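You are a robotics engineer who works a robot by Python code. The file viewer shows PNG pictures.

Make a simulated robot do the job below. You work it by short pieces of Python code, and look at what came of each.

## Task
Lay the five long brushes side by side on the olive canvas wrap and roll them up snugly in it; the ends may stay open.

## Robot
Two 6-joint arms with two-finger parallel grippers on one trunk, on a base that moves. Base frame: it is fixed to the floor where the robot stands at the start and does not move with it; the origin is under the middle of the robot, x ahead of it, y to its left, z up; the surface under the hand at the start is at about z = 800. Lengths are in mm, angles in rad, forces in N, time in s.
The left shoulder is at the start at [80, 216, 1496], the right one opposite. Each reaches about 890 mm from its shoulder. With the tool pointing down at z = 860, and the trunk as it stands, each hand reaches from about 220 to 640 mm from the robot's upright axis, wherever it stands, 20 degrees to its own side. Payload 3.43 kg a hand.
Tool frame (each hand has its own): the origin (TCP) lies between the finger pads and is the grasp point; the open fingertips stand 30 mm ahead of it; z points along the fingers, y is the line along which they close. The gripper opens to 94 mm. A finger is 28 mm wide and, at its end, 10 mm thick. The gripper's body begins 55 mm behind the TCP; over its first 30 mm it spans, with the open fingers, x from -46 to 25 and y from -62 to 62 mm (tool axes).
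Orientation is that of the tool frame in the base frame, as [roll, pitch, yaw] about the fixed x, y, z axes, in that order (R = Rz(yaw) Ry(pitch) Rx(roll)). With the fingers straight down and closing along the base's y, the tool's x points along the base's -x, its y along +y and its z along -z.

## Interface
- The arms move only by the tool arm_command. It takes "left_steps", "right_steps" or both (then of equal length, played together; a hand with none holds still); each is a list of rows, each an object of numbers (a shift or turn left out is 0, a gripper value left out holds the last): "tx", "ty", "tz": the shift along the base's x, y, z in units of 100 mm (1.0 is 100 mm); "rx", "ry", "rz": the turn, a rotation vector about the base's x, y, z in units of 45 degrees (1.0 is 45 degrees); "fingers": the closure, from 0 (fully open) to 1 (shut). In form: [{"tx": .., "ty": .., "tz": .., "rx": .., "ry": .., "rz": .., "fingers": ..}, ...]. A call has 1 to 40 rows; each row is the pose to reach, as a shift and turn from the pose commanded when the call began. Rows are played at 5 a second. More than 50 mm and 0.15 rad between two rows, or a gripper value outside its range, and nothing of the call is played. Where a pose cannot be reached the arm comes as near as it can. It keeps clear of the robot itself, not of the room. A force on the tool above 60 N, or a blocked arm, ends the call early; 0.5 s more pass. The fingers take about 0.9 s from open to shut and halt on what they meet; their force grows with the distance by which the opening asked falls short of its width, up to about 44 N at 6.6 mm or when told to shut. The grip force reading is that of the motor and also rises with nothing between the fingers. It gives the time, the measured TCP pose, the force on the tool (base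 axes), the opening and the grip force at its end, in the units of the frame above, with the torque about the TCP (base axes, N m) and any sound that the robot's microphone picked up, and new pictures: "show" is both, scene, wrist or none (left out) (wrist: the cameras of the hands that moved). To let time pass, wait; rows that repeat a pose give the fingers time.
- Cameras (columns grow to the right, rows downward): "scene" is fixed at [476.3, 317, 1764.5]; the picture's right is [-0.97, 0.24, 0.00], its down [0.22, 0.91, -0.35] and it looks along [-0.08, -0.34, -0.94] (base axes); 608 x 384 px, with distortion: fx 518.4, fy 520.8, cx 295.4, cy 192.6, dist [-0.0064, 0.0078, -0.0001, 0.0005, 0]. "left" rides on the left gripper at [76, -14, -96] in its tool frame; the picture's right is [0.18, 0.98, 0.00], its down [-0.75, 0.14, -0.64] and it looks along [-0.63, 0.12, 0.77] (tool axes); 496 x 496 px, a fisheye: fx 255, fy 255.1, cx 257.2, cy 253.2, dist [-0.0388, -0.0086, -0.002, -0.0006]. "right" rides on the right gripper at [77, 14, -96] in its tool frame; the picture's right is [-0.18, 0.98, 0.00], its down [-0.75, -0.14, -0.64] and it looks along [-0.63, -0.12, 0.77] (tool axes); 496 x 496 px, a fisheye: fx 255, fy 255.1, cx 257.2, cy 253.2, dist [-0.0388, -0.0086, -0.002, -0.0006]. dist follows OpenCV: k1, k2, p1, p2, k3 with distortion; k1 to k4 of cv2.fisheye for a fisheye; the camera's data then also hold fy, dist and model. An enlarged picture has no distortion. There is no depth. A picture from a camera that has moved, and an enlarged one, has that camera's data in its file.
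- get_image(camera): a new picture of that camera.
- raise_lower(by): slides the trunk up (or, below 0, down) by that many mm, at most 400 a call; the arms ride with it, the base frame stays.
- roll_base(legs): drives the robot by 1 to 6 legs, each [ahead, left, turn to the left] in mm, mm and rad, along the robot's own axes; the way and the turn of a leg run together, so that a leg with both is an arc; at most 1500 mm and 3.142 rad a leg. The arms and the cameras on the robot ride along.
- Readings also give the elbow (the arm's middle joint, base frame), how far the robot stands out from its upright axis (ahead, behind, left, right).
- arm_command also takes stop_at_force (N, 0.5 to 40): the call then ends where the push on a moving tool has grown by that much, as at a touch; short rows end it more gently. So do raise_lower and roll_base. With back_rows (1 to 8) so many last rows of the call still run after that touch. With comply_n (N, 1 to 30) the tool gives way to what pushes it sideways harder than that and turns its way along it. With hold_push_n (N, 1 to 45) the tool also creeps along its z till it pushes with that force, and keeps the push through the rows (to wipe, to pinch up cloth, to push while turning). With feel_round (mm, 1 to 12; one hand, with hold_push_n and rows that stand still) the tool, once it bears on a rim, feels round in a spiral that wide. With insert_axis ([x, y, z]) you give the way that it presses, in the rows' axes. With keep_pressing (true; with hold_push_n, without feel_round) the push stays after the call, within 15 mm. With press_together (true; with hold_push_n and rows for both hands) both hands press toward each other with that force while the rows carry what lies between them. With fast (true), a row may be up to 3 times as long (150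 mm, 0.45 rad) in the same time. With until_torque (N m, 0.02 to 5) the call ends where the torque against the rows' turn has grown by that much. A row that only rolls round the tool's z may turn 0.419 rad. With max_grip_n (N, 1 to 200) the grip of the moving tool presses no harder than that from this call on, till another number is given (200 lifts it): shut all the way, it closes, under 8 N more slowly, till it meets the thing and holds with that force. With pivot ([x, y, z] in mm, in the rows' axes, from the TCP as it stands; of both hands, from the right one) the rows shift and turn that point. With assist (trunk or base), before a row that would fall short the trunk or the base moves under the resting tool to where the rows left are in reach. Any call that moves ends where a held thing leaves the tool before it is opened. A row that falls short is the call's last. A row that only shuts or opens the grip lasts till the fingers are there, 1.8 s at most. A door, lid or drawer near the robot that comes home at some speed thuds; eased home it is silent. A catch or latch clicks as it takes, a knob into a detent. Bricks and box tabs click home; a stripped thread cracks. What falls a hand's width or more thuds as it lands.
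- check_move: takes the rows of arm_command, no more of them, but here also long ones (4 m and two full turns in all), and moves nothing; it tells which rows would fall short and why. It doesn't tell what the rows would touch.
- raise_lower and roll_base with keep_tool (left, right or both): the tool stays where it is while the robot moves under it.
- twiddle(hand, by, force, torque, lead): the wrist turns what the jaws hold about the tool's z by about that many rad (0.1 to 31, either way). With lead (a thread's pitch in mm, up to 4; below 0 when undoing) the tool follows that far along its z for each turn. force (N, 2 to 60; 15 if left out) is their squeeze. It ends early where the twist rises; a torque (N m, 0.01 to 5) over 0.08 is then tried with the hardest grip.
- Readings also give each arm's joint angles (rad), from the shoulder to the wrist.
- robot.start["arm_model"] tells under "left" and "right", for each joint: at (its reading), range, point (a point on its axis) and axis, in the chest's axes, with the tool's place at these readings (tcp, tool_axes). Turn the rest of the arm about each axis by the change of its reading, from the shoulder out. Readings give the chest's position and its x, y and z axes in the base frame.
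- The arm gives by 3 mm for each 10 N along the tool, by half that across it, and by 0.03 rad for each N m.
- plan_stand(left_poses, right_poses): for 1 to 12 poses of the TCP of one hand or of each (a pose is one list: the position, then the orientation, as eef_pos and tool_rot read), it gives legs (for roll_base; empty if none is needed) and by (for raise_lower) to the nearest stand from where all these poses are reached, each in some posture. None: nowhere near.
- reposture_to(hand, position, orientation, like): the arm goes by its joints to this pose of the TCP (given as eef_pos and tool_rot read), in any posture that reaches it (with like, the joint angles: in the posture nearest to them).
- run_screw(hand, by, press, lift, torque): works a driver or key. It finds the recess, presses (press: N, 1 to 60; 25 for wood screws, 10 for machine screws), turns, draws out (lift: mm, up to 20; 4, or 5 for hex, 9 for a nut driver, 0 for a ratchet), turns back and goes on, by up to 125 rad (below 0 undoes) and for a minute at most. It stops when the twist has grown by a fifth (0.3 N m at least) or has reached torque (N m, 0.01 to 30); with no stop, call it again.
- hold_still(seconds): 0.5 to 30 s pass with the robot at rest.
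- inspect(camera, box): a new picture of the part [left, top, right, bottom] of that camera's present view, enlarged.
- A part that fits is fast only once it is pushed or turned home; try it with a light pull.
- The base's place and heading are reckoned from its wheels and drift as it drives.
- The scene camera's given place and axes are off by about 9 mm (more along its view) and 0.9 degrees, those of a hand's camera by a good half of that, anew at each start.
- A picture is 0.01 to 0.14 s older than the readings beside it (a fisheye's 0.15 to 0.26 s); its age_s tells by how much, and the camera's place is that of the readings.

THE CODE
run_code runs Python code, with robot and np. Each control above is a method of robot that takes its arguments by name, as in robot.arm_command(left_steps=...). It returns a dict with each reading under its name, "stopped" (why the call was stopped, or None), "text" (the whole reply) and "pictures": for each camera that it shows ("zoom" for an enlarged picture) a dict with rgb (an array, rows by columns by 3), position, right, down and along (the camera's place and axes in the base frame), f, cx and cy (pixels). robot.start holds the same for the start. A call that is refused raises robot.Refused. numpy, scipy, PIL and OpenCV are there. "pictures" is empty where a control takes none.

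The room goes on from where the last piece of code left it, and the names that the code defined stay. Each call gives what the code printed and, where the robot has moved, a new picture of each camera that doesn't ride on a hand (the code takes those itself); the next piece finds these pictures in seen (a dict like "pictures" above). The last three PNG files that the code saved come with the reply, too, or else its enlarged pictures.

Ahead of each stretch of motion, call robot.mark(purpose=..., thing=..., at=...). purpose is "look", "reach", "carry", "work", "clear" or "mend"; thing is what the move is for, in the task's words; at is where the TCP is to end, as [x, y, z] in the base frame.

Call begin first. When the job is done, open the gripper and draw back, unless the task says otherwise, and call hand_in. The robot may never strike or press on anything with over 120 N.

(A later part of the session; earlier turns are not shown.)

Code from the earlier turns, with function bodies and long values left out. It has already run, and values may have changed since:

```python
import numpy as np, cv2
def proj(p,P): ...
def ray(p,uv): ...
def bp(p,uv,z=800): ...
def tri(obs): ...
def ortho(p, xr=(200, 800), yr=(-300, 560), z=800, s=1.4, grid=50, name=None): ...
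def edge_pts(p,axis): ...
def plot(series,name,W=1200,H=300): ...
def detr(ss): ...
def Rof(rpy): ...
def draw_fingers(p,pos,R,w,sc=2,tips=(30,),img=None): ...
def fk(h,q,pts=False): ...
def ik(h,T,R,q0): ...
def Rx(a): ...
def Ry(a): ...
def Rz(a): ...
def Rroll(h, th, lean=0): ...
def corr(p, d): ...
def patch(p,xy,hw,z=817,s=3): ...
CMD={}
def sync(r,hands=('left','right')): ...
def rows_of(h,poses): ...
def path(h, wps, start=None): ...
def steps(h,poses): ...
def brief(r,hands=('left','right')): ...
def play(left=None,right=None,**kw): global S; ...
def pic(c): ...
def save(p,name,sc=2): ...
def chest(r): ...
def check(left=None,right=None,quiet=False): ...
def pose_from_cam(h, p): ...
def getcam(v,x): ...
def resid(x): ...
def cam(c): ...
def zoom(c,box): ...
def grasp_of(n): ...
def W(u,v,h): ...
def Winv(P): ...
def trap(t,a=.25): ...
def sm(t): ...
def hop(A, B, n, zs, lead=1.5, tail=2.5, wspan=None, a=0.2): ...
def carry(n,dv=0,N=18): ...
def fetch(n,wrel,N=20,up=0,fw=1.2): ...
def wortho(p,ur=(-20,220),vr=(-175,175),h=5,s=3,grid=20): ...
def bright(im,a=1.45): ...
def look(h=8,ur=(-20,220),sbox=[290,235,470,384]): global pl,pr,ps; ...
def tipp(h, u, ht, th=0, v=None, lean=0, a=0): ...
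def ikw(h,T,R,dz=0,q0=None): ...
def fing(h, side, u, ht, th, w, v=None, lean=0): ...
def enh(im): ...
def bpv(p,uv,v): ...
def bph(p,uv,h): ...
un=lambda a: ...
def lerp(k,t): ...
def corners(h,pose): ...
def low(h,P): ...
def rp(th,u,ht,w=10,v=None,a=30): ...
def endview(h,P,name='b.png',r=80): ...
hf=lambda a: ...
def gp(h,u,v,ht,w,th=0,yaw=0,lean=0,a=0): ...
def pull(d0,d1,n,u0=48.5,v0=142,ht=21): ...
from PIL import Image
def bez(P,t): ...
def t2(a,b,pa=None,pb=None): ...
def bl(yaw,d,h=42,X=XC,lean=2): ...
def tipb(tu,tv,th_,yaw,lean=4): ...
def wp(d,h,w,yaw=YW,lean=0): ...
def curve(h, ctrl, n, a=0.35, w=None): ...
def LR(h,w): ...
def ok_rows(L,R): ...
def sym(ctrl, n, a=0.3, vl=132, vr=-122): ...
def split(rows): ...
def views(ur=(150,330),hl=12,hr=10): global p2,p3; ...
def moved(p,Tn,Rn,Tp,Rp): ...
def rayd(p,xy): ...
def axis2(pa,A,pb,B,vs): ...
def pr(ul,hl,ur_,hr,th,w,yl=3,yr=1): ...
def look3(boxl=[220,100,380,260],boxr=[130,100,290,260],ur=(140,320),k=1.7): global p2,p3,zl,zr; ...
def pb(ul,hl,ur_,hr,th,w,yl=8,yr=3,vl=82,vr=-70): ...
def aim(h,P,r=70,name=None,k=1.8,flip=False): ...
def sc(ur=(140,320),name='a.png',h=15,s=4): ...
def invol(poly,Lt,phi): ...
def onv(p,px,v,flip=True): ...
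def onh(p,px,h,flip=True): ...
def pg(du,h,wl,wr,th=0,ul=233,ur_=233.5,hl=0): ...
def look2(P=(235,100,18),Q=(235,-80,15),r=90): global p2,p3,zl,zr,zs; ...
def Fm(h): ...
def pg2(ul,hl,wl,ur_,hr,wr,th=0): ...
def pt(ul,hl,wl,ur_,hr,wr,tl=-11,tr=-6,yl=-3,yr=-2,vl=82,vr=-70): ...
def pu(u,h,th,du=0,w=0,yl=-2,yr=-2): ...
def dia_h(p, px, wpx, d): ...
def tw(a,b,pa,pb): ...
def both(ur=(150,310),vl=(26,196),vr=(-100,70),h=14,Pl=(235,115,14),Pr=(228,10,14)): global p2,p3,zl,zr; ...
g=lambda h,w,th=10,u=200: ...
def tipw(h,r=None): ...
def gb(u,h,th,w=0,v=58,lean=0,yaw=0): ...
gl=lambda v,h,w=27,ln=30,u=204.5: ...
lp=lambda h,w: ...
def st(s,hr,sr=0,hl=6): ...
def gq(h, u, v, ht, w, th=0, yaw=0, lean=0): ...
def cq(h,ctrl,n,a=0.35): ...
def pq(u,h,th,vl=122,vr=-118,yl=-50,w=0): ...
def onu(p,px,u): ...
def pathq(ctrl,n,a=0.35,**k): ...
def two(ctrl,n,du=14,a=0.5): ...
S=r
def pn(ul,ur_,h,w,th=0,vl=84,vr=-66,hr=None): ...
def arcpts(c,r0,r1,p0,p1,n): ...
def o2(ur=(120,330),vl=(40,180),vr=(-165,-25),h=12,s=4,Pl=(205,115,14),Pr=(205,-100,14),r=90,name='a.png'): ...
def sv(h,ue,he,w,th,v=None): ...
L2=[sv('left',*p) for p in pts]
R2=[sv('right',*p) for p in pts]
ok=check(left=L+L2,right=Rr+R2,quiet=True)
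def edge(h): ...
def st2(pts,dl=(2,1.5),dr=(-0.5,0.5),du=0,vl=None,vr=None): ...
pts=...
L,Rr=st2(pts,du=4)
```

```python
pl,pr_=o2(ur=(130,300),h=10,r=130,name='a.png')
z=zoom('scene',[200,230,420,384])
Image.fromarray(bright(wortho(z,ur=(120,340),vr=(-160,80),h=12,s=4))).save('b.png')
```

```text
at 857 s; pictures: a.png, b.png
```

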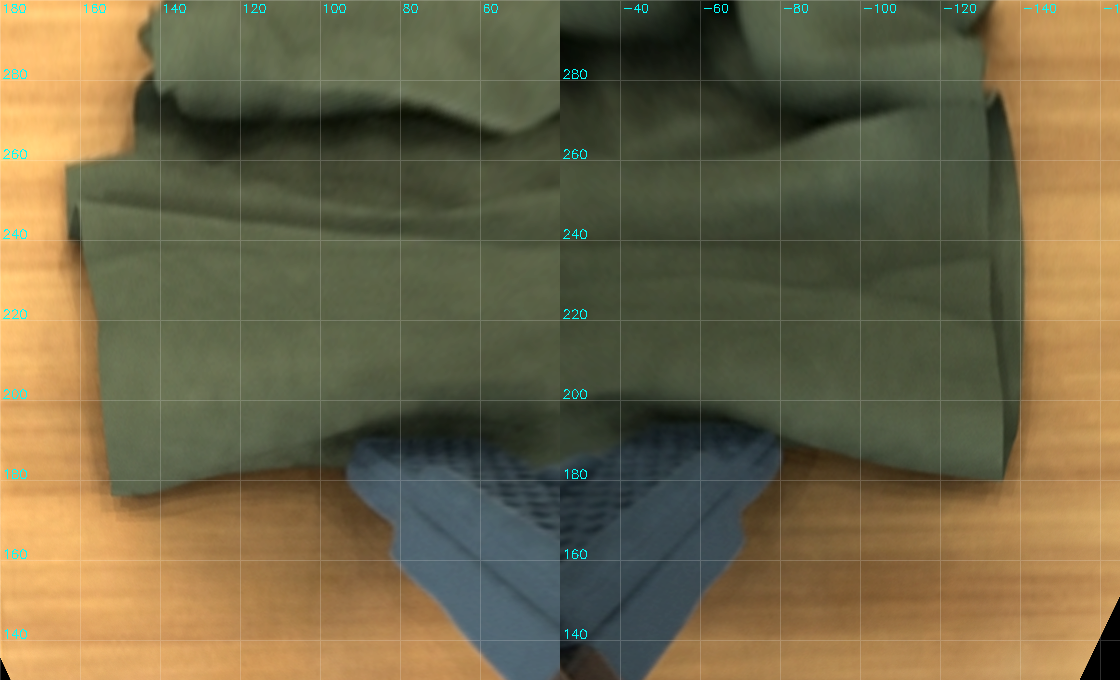

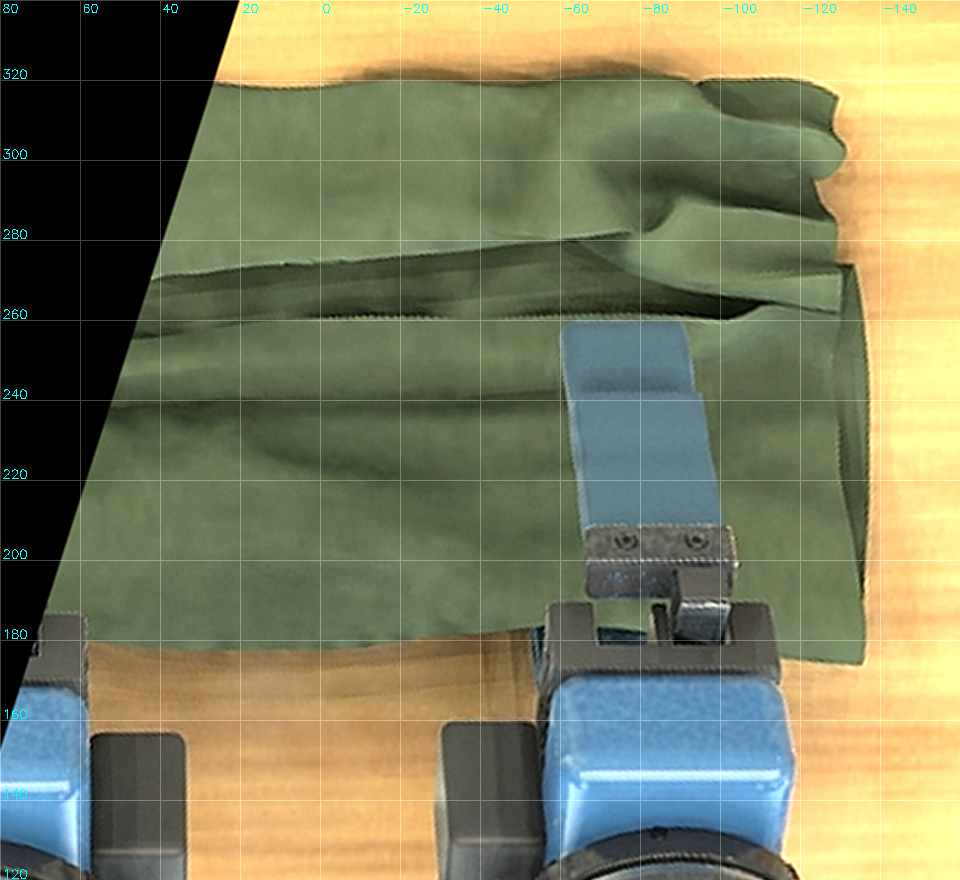

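```python
pts=[(192,22,86,-45),(197,26,86,-47),(202,29,86,-49),(207,32,86,-50)]
L,Rr=st2(pts,du=3,dr=(-0.5,-1))
if check(left=L,right=Rr,quiet=True):
    play(left=L,right=Rr)
    pl,pr_=o2(ur=(130,300),h=10,r=130,name='a.png')
    p=aim('left',(215,110,15),r=100,name='b.png')
    p2=aim('right',(215,-90,15),r=100,name='c.png')
```

```text
t 858.4 stopped: None chest z 1419.0
  left [459.4, 343.7, 885.5] err [ 0.5 -0.1 -1.2] [ 0.    -0.001 -0.001] w 85.3 gf 0.2 F [0.7, 0.2, -0.2] q [-0.46, -0.12, 0.0, 1.69, -0.49, -0.81, -0.91]
  right [469.7, 194.7, 883.1] err [-0.8 -1.5 -1.1] [ 0.002 -0.001 -0.001] w 86.0 gf 0.0 F [0.0, 0.5, 0.2] q [-0.48, -0.11, 0.0, 1.68, -0.51, -0.82, -0.89]
  | left joints allow a turn about the tool's z of: [2.094, -3.84]
  | right joints allow a turn about the tool's z of: [3.84, -2.094]
at 859 s; pictures: scene, a.png, b.png, c.png
```

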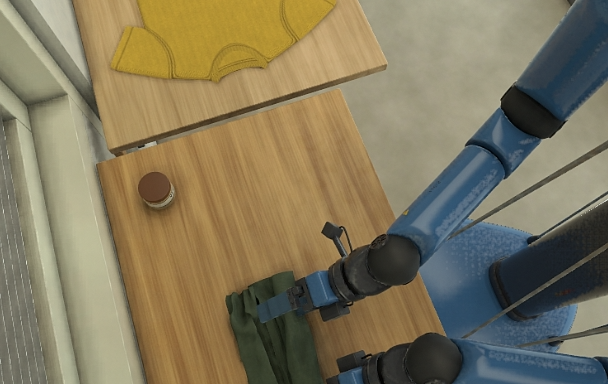

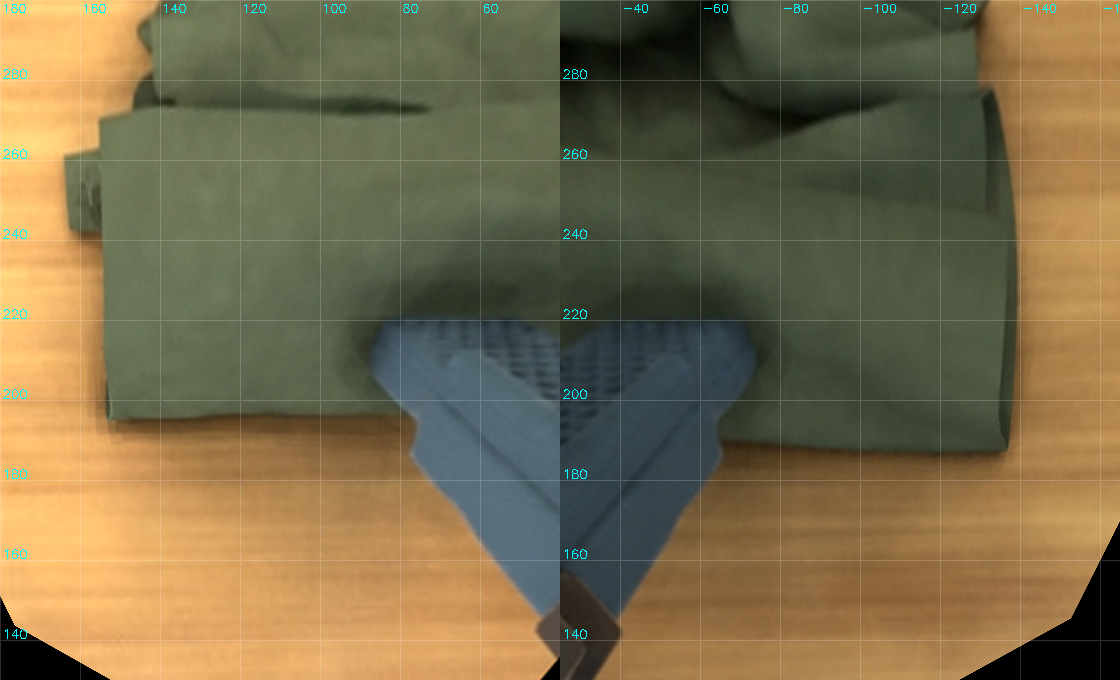

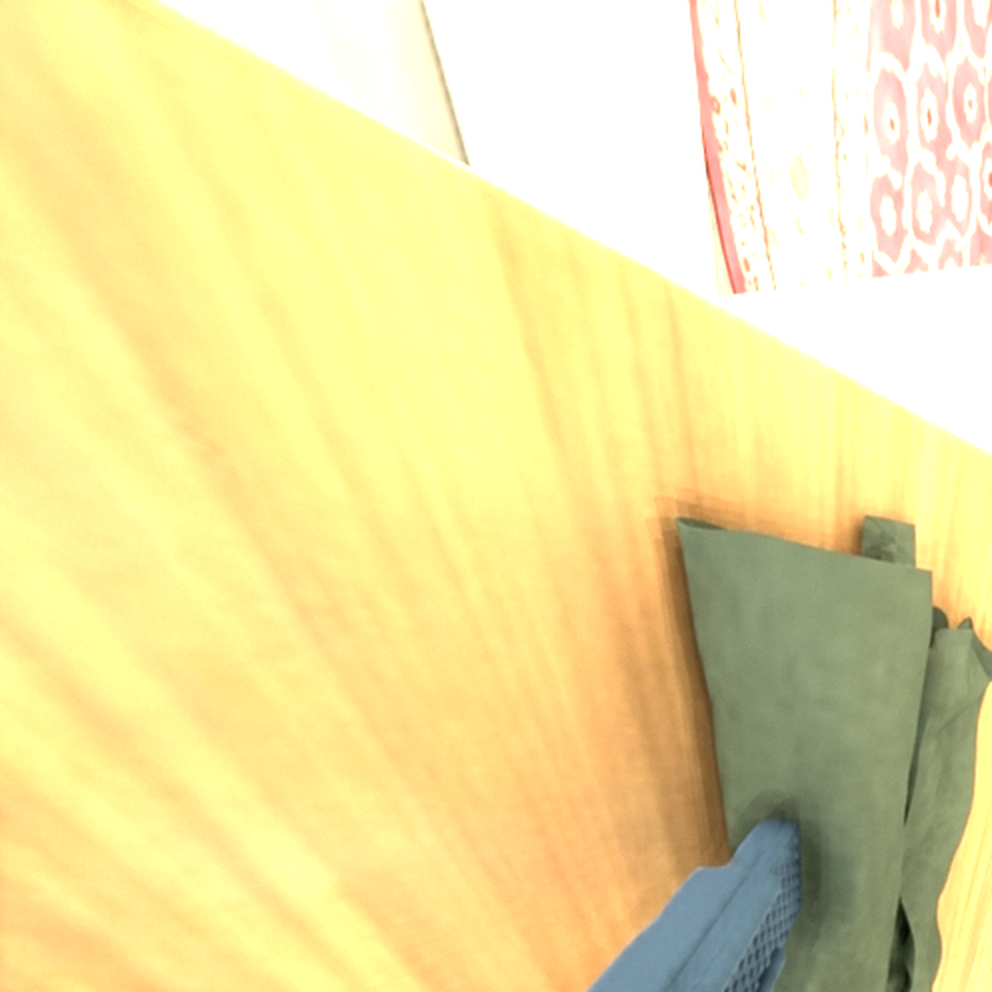

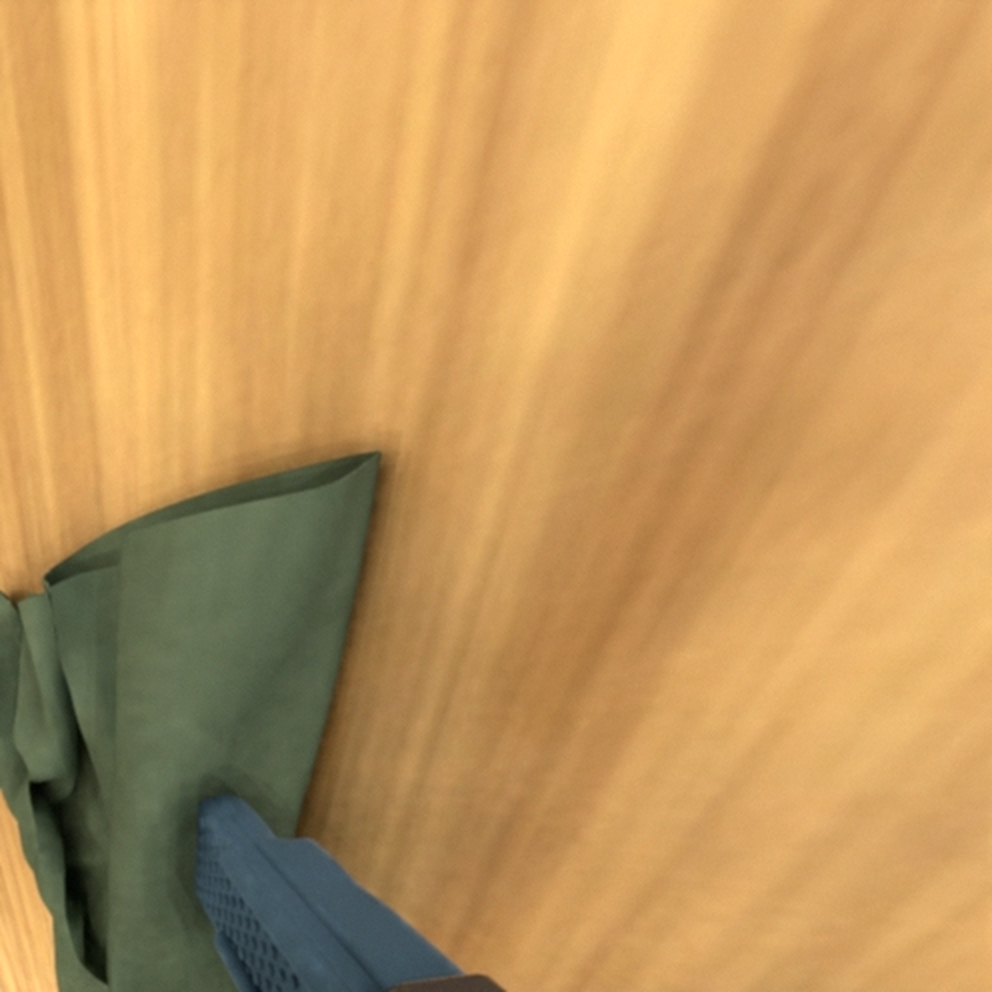

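```python
def lerp(h,a,b,n):
    # a,b = (u,v,ht,w,th,lean)
    out=[]
    for i in range(1,n+1):
        t=i/n; x=[a[k]+(b[k]-a[k])*t for k in range(6)]
        out.append(gp(h,x[0],x[1],x[2],x[3],th=x[4],lean=x[5]))
    return out
tl=tipw('left'); tr=tipw('right'); print(tl,tr)
a_l=(tl[0]-1,86,tl[2]+12,86,-45,0); a_r=(tr[0]-1,-70,tr[2]+12,86,-45,0)
L=[gp('left',*a_l[:4],th=-45)]+lerp('left',a_l,(228,135,72,86,-20,18),4)+lerp('left',(228,135,72,86,-20,18),(228,172,44,86,0,34),4)
Rr=[gp('right',*a_r[:4],th=-45)]+lerp('right',a_r,(228,-122,72,86,-20,18),4)+lerp('right',(228,-122,72,86,-20,18),(228,-160,42,86,0,34),4)
print(low('left',L),low('right',Rr))
robot.mark(purpose='look', thing='olive canvas wrap', at=[float(x) for x in L[-1][0]])
if check(left=L,right=Rr,quiet=True):
    play(left=L,right=Rr)
    p=aim('left',(230,145,14),r=75,name='b.png',flip=True)
    p2=aim('right',(230,-125,12),r=75,name='c.png',flip=True)
    z=zoom('scene',[200,230,420,384])
    Image.fromarray(bright(wortho(z,ur=(120,340),vr=(-160,80),h=12,s=4))).save('a.png')
```

```text
[237.1  81.9  65.2] [236.2 -67.5  62.8]
[41.8, 43.7, 45.9, 48.3, 50.8, 47.0, 43.3, 39.7, 36.2] [39.4, 41.9, 44.7, 47.7, 50.8, 46.5, 42.3, 38.2, 34.2]
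t 860.9 stopped: None chest z 1419.0
  left [463.2, 451.7, 867.9] err [-2.   0.4 -2. ] [-0.003  0.004 -0.003] w 85.3 gf 0.0 F [0.2, 0.1, -0.4] q [0.18, 0.29, 0.0, 1.25, 0.59, -1.66, -1.74]
  right [491.9, 87.2, 867.7] err [-0.7  0.4 -0.2] [ 0.001  0.003 -0.   ] w 86.0 gf 0.0 F [-0.7, -0.3, 0.2] q [0.18, 0.29, 0.0, 1.25, 0.58, -1.65, -1.73]
  | left joints allow a turn about the tool's z of: [1.222, -4.712]
  | right joints allow a turn about the tool's z of: [4.712, -1.222]
at 861 s; pictures: scene, b.png, c.png, a.png
```

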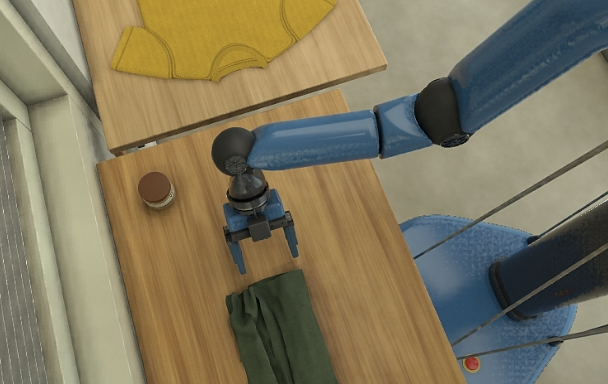

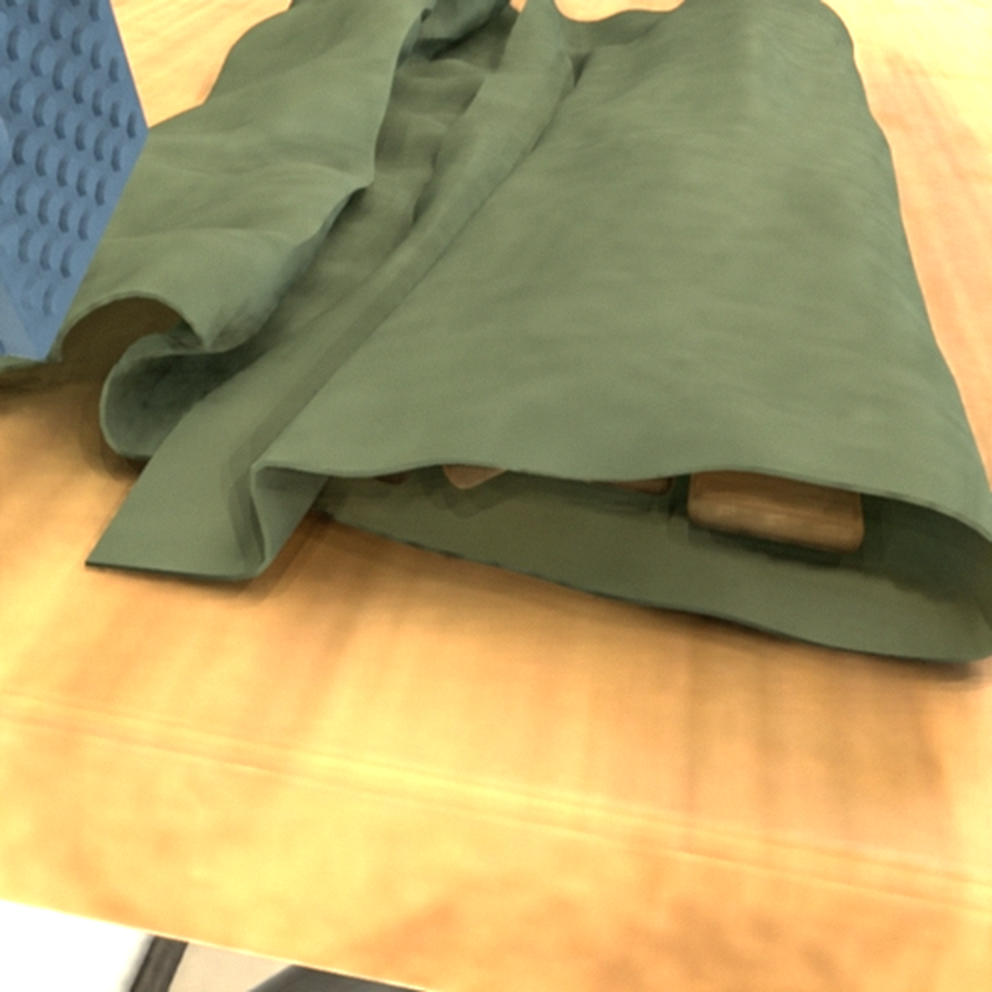

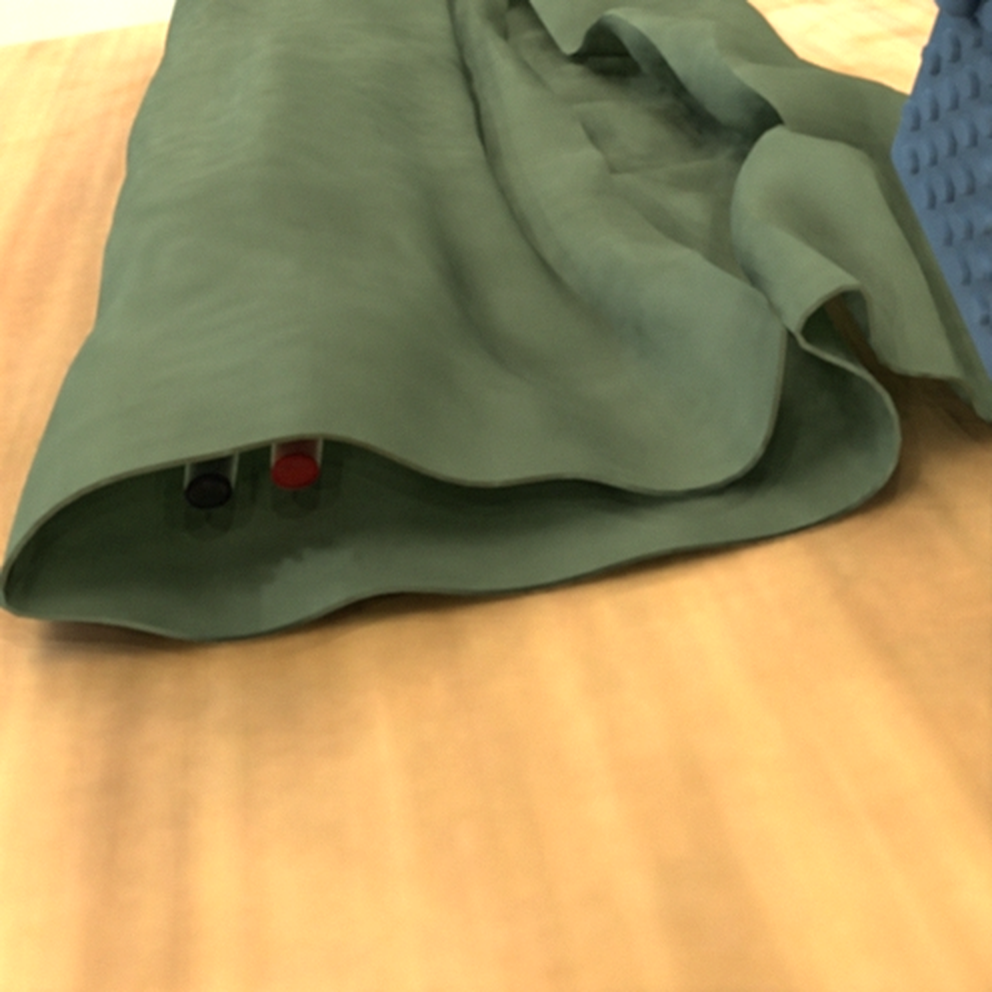

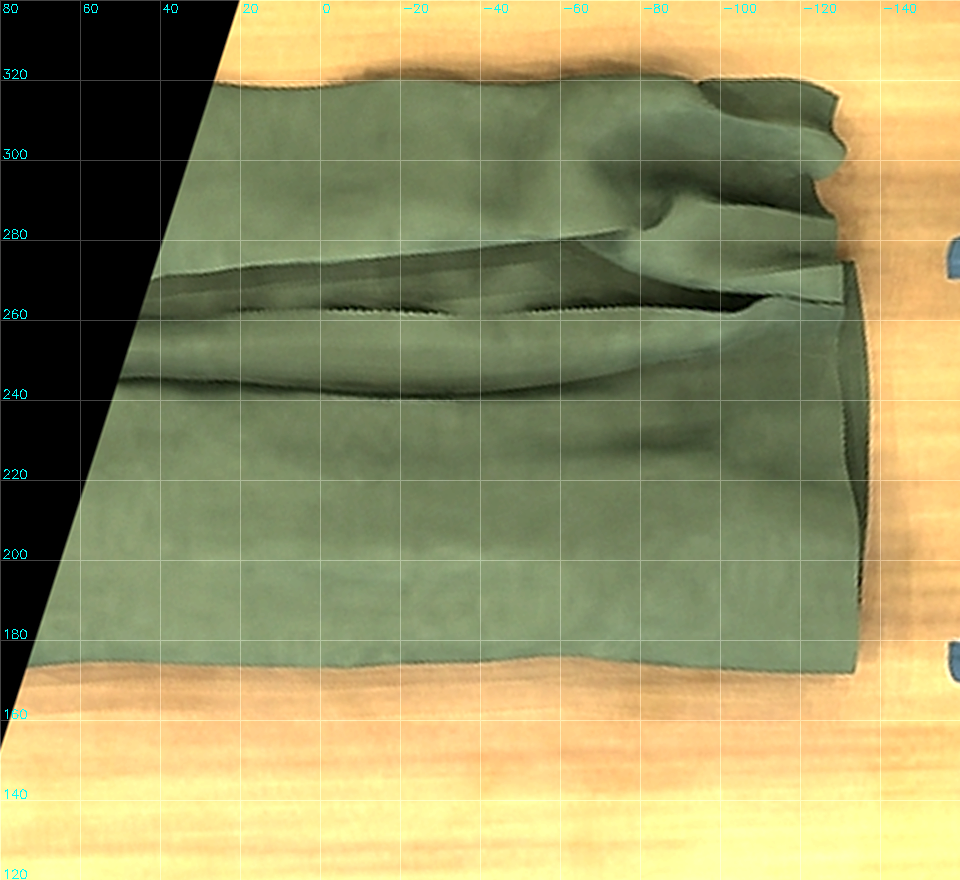

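```python
L=lerp('left',(228,172,44,86,0,34),(275,125,68,50,0,14),4)+lerp('left',(275,125,68,50,0,14),(305,82,46,24,0,0),3)
Rr=lerp('right',(228,-160,42,86,0,34),(277,-108,68,50,0,14),4)+lerp('right',(277,-108,68,50,0,14),(308,-60,46,24,0,0),3)
print(low('left',L),low('right',Rr))
print(check(left=L+[gp('left',305,82,3,22),gp('left',330,82,3,22)],right=Rr+[gp('right',308,-60,3,22),gp('right',333,-60,3,22)]))
robot.mark(purpose='reach', thing='olive canvas wrap', at=[float(x) for x in gp('left',305,82,5,24)[0]])
if check(left=L,right=Rr,quiet=True):
    play(left=L,right=Rr)
    pl,pr_=o2(ur=(200,350),vl=(30,170),vr=(-150,-10),h=5,r=130,Pl=(290,105,5),Pr=(290,-85,5),name='a.png')
    p=aim('left',(295,105,10),r=80,name='b.png')
    p2=aim('right',(295,-85,10),r=80,name='c.png')
```

```text
[43.2, 50.3, 57.4, 64.6, 58.4, 52.2, 46.0] [41.7, 49.3, 56.9, 64.6, 58.4, 52.2, 46.0]
check 9 [(43.0, 0.087), (43.0, 0.087)] right hand would fall short: row 9 (row 9: the arm is stretched; short by 3.0 mm and 0.0 rad; the last pose is in reach with the trunk moved by -150.0 mm; with assist the robot looks for a place from which the rows are in reach)
False
t 862.7 stopped: None chest z 1418.6
  left [549.7, 350.2, 873.0] err [-0.3 -0.4 -4. ] [-0.005  0.006  0.   ] w 23.5 gf 0.1 F [0.7, -0.1, -0.4] q [-0.26, 0.58, 0.0, 0.93, 0.0, -1.51, -1.31]
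  right [564.1, 210.8, 874.1] err [ 0.5  1.5 -2.9] [-0.006  0.006  0.002] w 24.4 gf 0.2 F [0.5, 0.7, 0.4] q [-0.28, 0.61, 0.0, 0.89, -0.0, -1.5, -1.29]
  | left joints allow a turn about the tool's z of: [1.571, -4.189]
  | right joints allow a turn about the tool's z of: [4.189, -1.571]
at 863 s; pictures: scene, a.png, b.png, c.png
```

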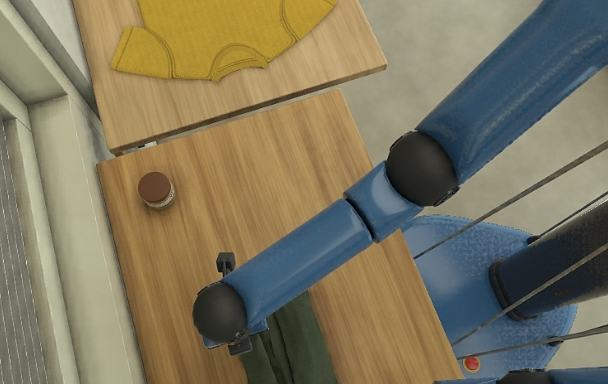

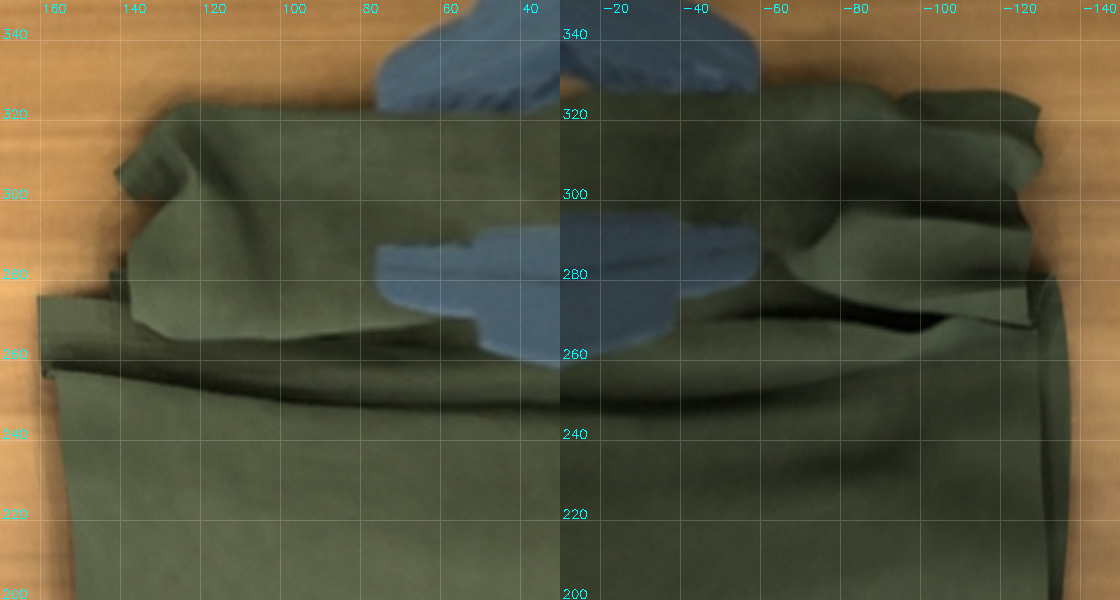

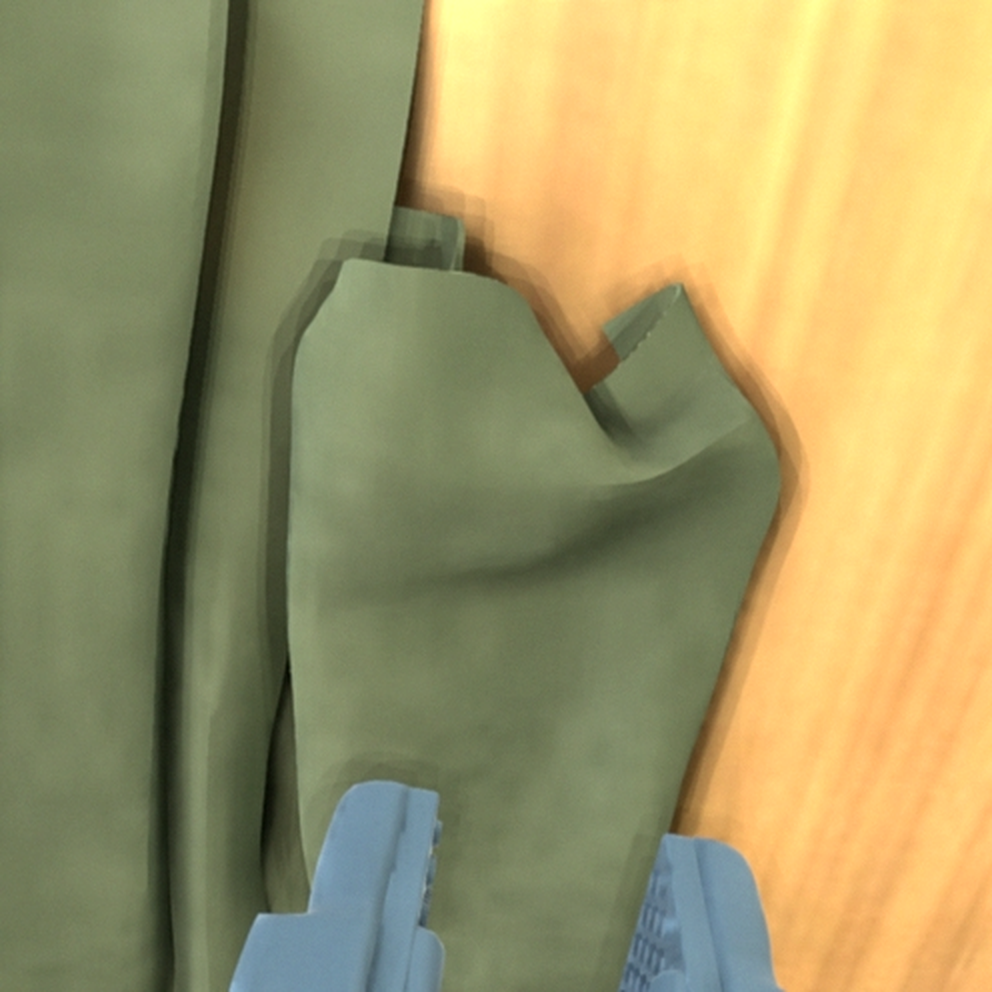

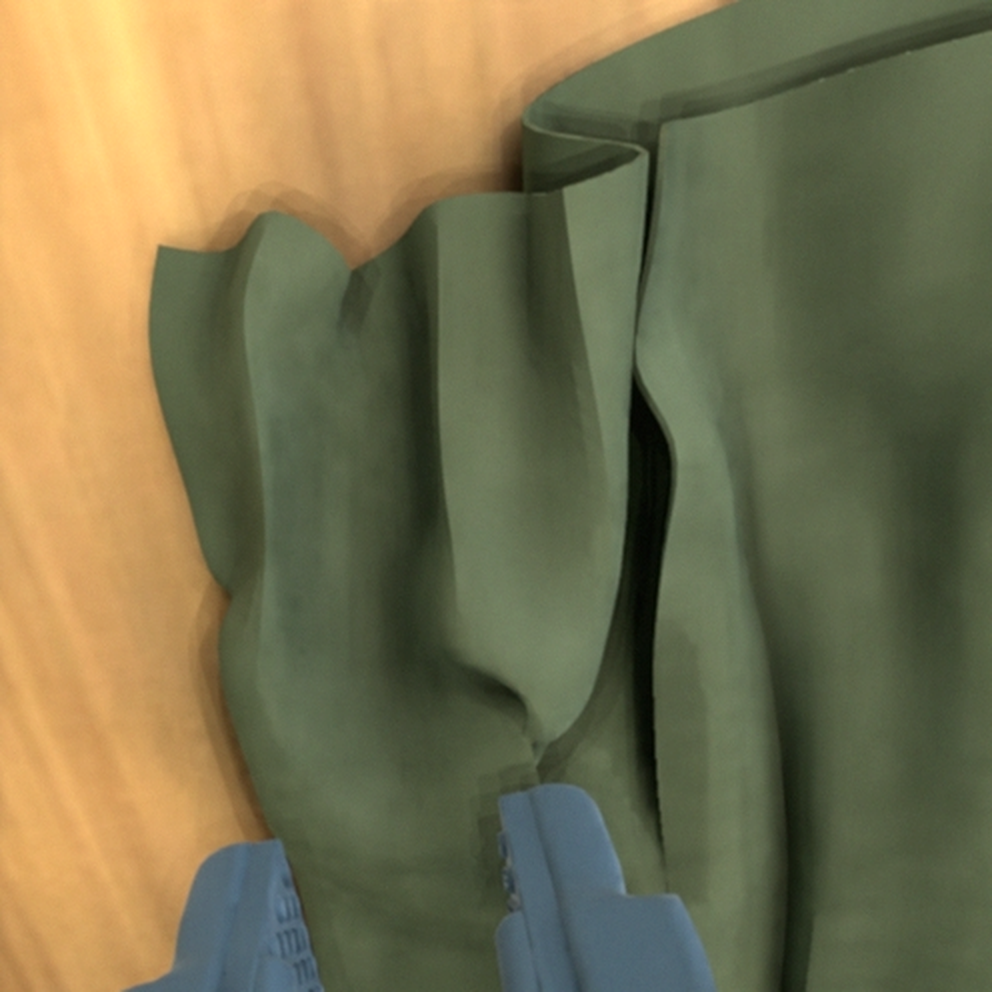

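```python
L=[gp('left',306,82,30,24),gp('left',307,82,17,24),gp('left',307,82,10,24)]
Rr=[gp('right',309,-62,30,24),gp('right',310,-63,16,24),gp('right',310,-63,9,24)]
if check(left=L,right=Rr,quiet=True):
    play(left=L,right=Rr)
    print(tipw('left'),tipw('right'))
    l=CMD['left']; r=CMD['right']
    play(left=[[l[0].copy(),l[1],w] for w in (24,24,0)],right=[[r[0].copy(),r[1],w] for w in (24,24,0)],hold_push_n=4)
    print(tipw('left'),tipw('right'))
    p=aim('left',(300,105,10),r=80,name='b.png')
    p2=aim('right',(300,-85,10),r=80,name='c.png')
```

```text
t 863.8 stopped: None chest z 1415.3
  left [549.9, 352.6, 839.6] err [-2.1  1.8 -1.4] [-0.007  0.002  0.001] w 23.5 gf 0.0 F [-0.2, 0.0, 0.3] q [-0.25, 0.62, 0.0, 0.76, 0.01, -1.38, -1.32]
  right [564.8, 205.5, 839.6] err [-1.1 -0.9 -0.4] [-0.003  0.    -0.   ] w 24.4 gf 0.1 F [-0.3, 0.4, 0.7] q [-0.27, 0.65, 0.0, 0.71, -0.0, -1.36, -1.3]
  | left joints allow a turn about the tool's z of: [1.571, -4.189]
  | right joints allow a turn about the tool's z of: [4.189, -1.571]
[305.   83.8   8.6] [308.9 -63.9   8.6]
t 866.2 stopped: None chest z 1415.5
  left [551.5, 351.8, 831.8] err [-0.5  1.  -9.2] [-0.007  0.002  0.001] w 0.0 gf 34.2 F [-1.5, 0.0, 4.5] q [-0.25, 0.64, 0.0, 0.7, 0.01, -1.34, -1.32]
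  right [565.5, 206.0, 838.6] err [-0.4 -0.4 -1.4] [ 0.    -0.005 -0.   ] w 0.0 gf 33.5 F [0.6, 0.2, 3.7] q [-0.27, 0.65, 0.0, 0.69, -0.0, -1.34, -1.3]
  | left joints allow a turn about the tool's z of: [1.571, -4.189]
  | right joints allow a turn about the tool's z of: [4.189, -1.571]
[306.5  82.8   0.8] [309.8 -63.4   7.6]
at 866 s; pictures: scene, b.png, c.png
```

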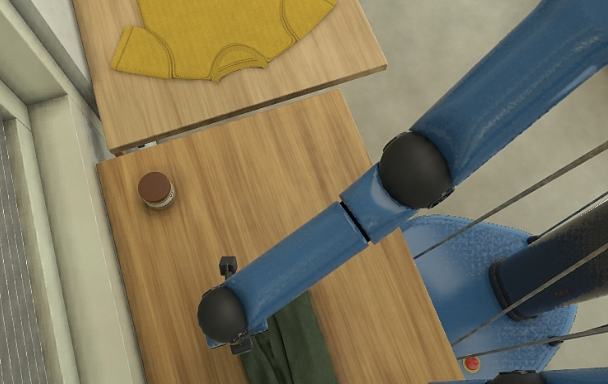

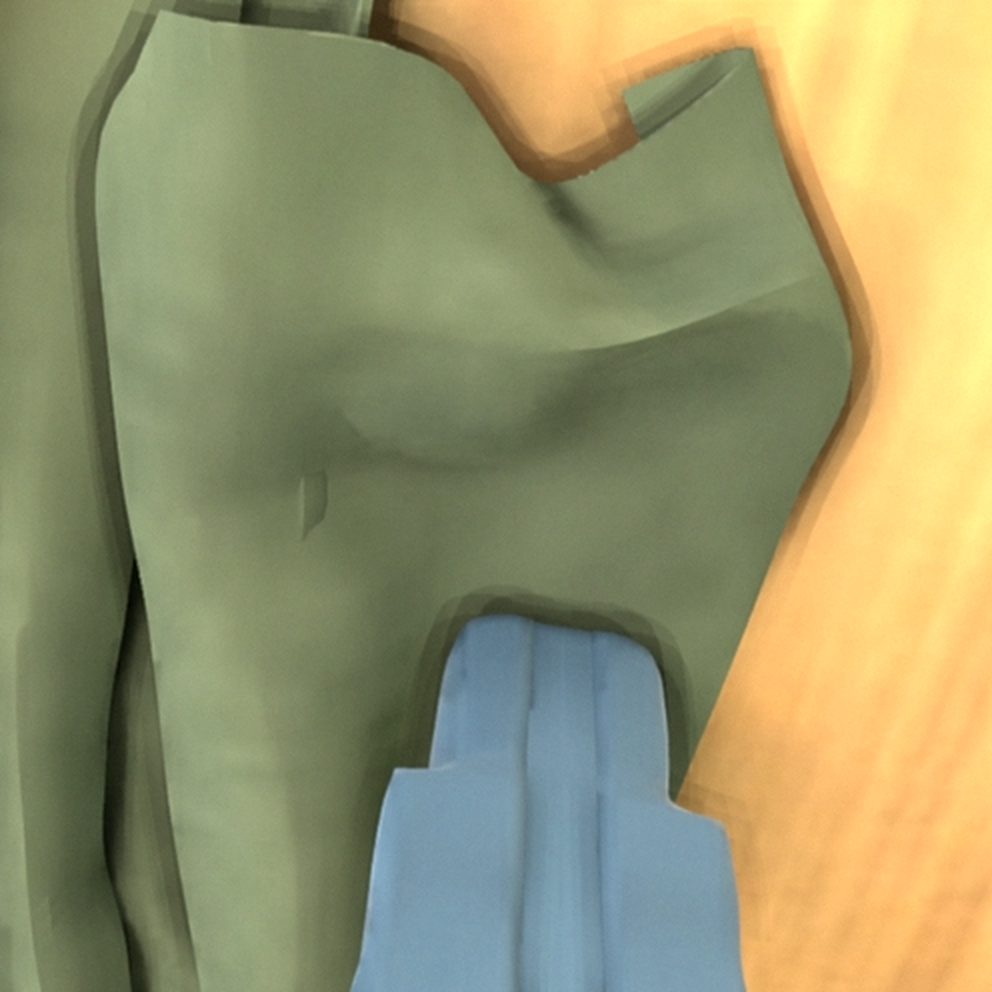

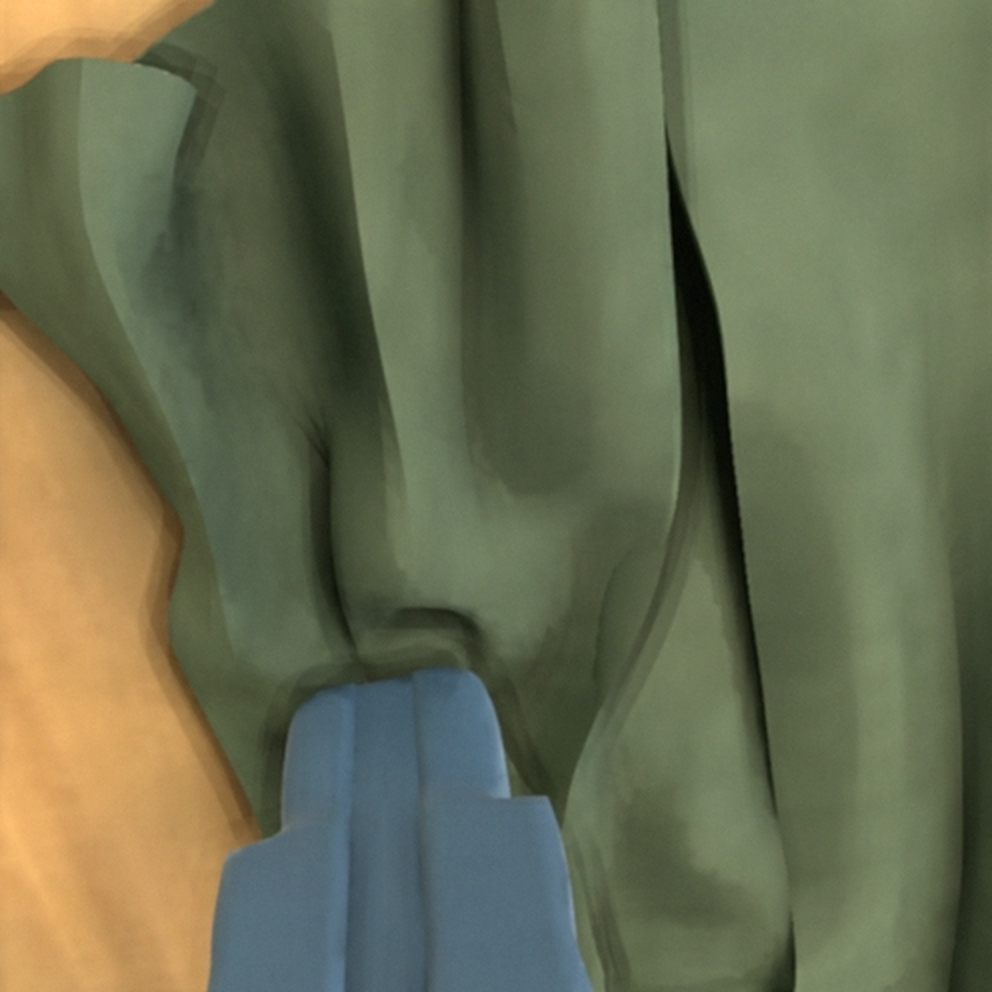

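```python
robot.mark(purpose='mend', thing='olive canvas wrap', at=[float(x) for x in gp('right',314,-105,6,26)[0]])
sync(S)
L=[gp('left',306,82,7,0),gp('left',306,84,14,14),gp('left',305,86,18,26),gp('left',305,86,18,26)]
Rr=[gp('right',310,-64,16,0),gp('right',311,-72,28,14),gp('right',313,-90,32,26),gp('right',314,-104,30,26)]
if check(left=L,right=Rr,quiet=True):
    play(left=L,right=Rr)
    print(tipw('left'),tipw('right'))
    pl,pr_=o2(ur=(230,350),vl=(30,170),vr=(-160,-20),h=5,r=130,Pl=(290,105,5),Pr=(300,-110,5),name='a.png')
    p=aim('left',(300,105,10),r=80,name='b.png')
    p2=aim('right',(305,-110,10),r=80,name='c.png')
```

```text
t 867.5 stopped: None chest z 1416.1
  left [548.2, 354.2, 846.6] err [-1.5 -0.4 -2.4] [0.001 0.002 0.   ] w 25.9 gf 0.0 F [0.4, 0.7, 0.6] q [-0.25, 0.6, 0.0, 0.82, -0.0, -1.42, -1.32]
  right [571.8, 164.8, 857.7] err [-1.1 -1.  -3.3] [-0.     0.006 -0.   ] w 26.0 gf 0.0 F [0.2, 0.7, -0.1] q [-0.2, 0.59, 0.0, 0.87, 0.0, -1.46, -1.38]
  | left joints allow a turn about the tool's z of: [1.571, -4.189]
  | right joints allow a turn about the tool's z of: [4.363, -1.571]
[303.4  85.7  15.6] [ 312.6 -104.9   26.7]
at 868 s; pictures: scene, a.png, b.png, c.png
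```

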